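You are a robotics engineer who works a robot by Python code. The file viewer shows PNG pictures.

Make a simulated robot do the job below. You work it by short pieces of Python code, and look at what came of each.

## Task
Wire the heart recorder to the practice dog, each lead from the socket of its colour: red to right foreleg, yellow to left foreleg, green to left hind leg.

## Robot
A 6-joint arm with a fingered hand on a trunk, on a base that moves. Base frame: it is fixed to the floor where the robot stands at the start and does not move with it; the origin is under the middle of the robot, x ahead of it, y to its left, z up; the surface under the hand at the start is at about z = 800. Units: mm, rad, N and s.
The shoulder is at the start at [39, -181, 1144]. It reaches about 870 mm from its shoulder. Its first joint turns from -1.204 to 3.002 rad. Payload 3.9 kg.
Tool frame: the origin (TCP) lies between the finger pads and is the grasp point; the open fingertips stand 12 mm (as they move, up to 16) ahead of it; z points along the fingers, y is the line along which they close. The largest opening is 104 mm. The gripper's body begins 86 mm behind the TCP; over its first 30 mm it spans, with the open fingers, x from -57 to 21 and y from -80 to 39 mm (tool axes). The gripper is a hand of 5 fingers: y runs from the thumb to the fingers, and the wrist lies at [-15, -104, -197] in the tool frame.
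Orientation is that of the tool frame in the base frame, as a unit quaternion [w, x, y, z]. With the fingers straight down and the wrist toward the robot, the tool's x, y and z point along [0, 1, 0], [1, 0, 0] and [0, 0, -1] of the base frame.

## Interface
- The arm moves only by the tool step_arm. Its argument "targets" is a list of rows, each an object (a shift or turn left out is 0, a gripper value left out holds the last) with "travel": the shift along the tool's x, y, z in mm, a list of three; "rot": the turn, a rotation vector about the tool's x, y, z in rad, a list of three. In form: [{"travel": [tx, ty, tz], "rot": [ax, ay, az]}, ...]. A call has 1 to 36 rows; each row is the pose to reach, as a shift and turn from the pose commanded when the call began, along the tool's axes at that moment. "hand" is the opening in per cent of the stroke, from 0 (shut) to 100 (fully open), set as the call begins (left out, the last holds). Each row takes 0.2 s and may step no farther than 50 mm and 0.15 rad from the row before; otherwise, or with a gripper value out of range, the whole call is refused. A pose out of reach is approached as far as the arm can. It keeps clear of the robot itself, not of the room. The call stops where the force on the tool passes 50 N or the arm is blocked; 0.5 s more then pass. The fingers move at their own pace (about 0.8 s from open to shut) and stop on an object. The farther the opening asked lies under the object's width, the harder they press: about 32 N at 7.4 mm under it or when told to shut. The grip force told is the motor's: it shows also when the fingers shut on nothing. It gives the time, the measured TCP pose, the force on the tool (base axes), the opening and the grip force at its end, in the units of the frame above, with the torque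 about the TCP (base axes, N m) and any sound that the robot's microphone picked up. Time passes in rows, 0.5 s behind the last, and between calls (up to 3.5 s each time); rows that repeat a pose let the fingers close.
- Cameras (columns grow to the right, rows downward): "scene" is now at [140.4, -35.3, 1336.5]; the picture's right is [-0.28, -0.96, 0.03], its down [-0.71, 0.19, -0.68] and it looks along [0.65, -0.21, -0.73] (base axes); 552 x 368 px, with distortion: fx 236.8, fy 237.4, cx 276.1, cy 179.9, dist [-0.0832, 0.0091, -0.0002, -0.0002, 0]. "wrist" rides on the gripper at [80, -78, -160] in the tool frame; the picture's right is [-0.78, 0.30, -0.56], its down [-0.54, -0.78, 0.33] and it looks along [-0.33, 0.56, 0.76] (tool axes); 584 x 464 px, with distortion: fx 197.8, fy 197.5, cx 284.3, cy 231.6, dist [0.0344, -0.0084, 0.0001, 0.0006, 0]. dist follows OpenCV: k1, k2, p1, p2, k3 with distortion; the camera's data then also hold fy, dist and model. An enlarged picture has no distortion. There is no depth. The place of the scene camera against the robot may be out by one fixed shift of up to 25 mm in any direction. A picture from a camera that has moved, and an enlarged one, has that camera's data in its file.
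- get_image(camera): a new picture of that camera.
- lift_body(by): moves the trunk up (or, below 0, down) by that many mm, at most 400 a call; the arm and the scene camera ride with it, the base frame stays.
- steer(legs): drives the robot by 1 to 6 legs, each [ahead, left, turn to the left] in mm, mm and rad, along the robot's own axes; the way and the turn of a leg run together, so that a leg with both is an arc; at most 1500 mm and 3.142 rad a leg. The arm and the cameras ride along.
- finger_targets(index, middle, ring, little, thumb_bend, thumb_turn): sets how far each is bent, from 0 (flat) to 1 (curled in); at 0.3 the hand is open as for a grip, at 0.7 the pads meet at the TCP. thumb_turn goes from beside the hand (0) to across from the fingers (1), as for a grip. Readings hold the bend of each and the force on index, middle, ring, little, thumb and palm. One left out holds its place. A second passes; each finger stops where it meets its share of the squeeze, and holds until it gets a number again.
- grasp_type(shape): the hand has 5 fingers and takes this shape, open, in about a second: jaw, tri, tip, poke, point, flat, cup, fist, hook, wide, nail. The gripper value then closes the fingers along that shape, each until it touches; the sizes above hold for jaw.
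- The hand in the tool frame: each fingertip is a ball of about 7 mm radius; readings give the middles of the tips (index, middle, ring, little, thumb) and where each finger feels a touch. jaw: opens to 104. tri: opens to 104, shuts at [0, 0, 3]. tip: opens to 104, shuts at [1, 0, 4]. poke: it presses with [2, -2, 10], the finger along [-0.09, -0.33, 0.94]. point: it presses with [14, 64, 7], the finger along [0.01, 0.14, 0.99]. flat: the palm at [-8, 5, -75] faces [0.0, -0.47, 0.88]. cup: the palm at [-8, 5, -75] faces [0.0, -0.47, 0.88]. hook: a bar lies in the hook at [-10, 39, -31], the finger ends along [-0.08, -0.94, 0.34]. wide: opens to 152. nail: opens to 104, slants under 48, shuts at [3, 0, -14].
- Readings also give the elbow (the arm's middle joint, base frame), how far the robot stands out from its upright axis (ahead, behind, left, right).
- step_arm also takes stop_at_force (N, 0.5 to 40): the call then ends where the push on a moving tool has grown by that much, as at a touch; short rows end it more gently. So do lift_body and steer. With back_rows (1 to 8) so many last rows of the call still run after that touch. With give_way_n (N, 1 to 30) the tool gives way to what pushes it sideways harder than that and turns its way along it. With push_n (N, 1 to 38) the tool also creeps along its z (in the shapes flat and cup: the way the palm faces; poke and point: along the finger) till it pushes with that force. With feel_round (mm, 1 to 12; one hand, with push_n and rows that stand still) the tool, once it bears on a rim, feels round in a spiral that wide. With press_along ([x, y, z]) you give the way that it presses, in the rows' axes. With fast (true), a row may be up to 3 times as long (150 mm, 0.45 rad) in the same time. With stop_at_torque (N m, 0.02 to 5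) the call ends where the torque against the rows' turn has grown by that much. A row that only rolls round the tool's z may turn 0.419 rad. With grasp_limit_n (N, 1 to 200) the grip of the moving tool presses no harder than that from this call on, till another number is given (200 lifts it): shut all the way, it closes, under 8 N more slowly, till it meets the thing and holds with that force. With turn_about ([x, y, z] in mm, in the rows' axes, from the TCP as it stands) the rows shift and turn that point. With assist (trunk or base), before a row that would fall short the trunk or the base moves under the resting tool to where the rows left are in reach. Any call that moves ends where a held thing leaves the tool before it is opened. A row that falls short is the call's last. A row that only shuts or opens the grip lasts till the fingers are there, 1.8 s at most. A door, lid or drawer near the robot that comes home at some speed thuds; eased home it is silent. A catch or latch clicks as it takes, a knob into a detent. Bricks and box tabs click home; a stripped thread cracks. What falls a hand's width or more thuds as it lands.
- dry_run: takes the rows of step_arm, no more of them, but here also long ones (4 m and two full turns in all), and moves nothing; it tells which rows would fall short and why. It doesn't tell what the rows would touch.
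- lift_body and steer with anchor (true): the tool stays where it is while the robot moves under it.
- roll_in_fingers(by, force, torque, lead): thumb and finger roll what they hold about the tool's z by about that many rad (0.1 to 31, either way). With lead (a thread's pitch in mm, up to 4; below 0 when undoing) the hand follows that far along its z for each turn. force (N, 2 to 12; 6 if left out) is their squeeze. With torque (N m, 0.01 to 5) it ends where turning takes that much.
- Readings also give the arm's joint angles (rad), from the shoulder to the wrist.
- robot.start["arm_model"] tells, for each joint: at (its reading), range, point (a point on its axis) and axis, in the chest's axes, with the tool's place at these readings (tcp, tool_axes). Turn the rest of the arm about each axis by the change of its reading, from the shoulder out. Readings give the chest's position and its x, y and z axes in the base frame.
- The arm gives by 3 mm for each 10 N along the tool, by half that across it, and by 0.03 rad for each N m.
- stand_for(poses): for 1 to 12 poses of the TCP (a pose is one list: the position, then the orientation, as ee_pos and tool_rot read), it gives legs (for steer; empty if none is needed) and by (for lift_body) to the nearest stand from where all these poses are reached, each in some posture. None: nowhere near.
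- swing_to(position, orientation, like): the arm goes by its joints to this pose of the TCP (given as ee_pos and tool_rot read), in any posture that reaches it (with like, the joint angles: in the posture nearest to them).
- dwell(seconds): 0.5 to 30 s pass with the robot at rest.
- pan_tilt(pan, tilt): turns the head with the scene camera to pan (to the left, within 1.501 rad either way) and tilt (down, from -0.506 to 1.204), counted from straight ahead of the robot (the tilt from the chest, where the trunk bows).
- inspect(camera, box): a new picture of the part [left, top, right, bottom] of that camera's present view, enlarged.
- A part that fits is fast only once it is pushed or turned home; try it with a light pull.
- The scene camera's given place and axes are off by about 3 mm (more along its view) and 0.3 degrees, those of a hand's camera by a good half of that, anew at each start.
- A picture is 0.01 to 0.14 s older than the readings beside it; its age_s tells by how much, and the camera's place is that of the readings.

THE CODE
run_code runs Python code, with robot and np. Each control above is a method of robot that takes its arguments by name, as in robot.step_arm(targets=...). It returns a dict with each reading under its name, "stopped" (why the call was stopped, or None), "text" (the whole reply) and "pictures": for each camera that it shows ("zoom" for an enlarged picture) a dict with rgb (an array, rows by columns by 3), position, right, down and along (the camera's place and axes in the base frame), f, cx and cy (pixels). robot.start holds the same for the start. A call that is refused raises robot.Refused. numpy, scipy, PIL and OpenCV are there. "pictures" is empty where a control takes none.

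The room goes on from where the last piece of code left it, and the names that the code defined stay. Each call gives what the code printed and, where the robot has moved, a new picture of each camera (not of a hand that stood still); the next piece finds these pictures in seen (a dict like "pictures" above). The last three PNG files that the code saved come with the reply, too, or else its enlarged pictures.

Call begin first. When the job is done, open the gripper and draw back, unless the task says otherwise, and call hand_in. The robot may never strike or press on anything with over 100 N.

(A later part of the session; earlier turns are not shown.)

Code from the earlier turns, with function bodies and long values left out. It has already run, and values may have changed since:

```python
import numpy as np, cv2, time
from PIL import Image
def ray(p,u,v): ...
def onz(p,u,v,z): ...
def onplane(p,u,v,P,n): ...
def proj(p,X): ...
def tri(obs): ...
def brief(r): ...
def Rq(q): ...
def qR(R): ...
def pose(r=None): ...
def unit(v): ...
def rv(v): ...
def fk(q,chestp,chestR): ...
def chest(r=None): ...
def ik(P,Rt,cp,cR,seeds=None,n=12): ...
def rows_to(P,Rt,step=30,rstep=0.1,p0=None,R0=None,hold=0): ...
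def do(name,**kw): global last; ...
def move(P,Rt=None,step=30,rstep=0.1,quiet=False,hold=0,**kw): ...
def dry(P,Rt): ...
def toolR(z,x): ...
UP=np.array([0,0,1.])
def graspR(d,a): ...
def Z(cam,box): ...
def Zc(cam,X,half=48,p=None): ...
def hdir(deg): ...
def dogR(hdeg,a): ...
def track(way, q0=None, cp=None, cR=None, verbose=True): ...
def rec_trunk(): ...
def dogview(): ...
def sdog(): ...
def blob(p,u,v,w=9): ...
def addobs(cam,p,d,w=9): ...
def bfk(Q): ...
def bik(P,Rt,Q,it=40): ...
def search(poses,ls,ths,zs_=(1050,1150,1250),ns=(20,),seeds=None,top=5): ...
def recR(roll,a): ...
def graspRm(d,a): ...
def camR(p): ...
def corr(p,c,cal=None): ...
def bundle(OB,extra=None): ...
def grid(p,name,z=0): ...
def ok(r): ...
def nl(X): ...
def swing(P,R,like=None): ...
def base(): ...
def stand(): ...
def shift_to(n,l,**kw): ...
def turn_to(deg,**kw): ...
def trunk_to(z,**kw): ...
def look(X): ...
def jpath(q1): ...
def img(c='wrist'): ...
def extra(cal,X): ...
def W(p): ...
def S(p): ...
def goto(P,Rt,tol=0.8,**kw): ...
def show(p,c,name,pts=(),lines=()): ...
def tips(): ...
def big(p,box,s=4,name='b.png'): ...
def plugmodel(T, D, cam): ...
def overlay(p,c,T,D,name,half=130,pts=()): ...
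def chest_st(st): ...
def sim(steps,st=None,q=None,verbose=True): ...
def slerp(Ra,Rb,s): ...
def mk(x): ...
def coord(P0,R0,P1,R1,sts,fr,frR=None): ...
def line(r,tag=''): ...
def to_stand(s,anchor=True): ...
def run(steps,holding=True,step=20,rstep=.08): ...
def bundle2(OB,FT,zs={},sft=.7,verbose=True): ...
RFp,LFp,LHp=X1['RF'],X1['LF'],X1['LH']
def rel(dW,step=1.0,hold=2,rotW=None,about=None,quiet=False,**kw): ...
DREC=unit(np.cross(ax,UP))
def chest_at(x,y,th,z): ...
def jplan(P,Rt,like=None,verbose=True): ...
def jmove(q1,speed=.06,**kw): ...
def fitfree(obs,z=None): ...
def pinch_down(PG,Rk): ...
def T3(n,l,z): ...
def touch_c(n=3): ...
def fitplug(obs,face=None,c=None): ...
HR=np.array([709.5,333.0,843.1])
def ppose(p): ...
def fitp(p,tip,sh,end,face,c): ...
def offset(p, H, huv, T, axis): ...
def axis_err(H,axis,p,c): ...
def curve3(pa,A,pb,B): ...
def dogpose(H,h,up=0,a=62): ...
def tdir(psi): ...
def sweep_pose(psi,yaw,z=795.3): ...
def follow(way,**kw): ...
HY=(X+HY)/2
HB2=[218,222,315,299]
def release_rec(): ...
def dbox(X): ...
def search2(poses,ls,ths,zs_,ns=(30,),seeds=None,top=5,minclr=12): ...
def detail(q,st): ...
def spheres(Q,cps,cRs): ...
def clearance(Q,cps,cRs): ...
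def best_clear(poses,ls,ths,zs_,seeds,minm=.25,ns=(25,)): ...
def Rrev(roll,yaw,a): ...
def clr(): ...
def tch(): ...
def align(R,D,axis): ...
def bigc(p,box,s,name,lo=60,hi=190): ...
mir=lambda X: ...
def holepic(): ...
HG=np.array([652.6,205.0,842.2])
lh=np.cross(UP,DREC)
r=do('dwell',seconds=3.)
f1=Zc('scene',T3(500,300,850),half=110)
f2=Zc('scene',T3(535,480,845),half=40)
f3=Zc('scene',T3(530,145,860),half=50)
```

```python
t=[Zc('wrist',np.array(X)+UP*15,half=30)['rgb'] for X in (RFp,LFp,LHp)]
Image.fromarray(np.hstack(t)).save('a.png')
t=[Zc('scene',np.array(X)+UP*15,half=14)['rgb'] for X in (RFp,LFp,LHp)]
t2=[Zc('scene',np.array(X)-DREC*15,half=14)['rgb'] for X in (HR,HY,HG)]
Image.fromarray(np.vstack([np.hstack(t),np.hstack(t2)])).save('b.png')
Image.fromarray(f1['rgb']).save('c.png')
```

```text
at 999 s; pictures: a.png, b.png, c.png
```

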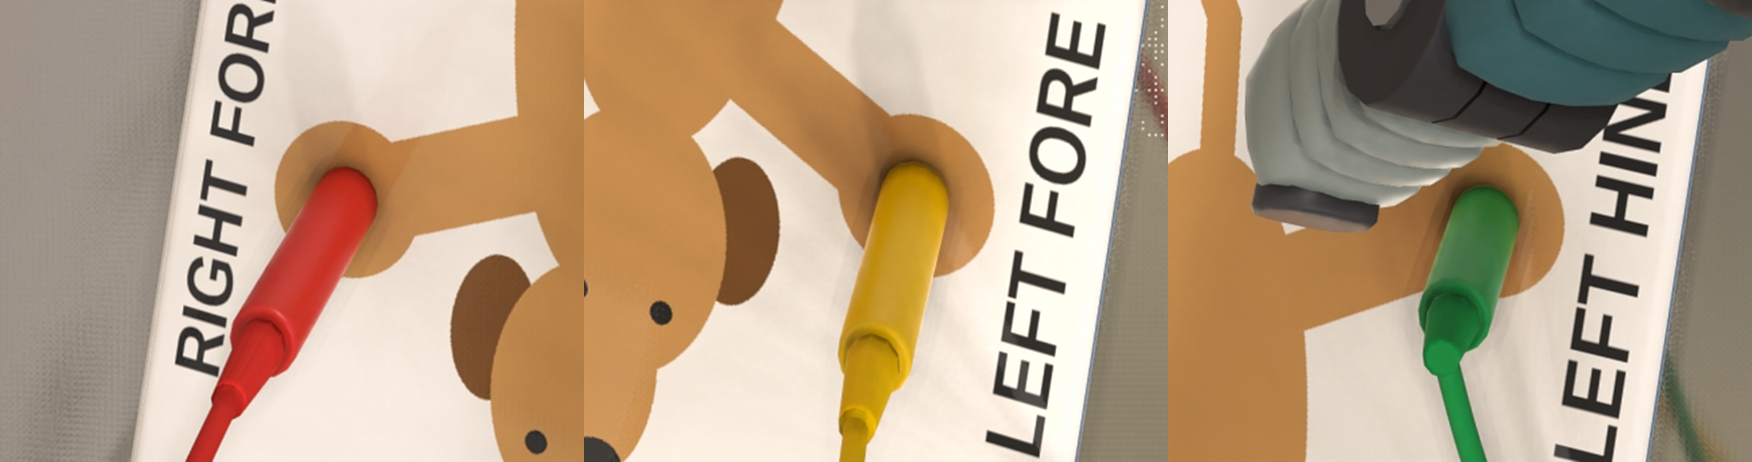

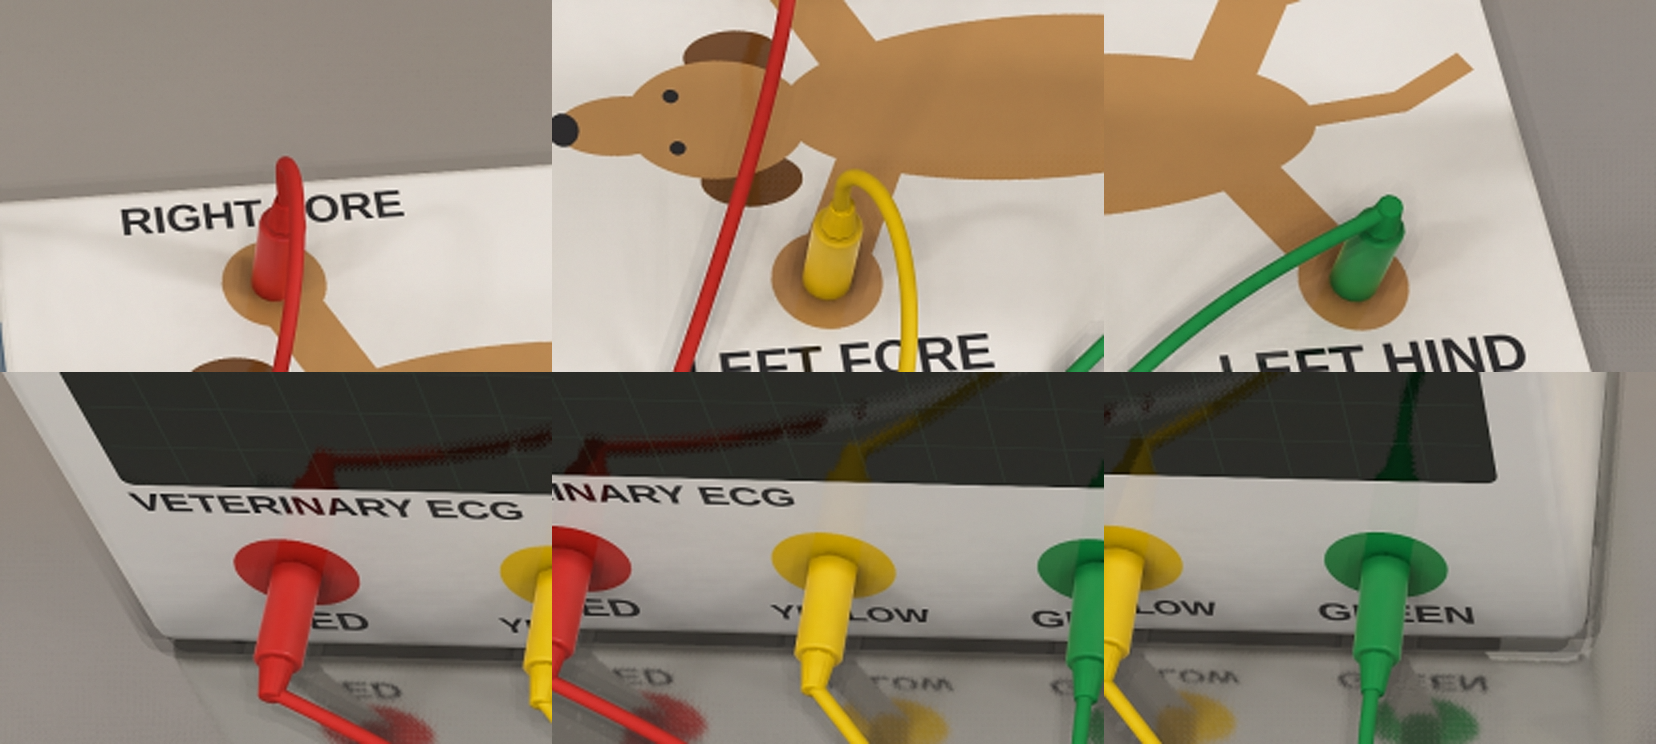

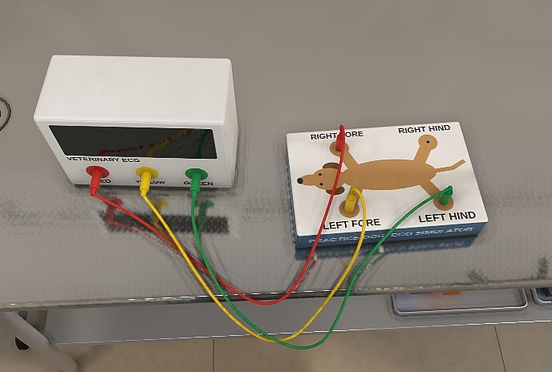

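Request:
hand_in()

```text
Handed in.
```

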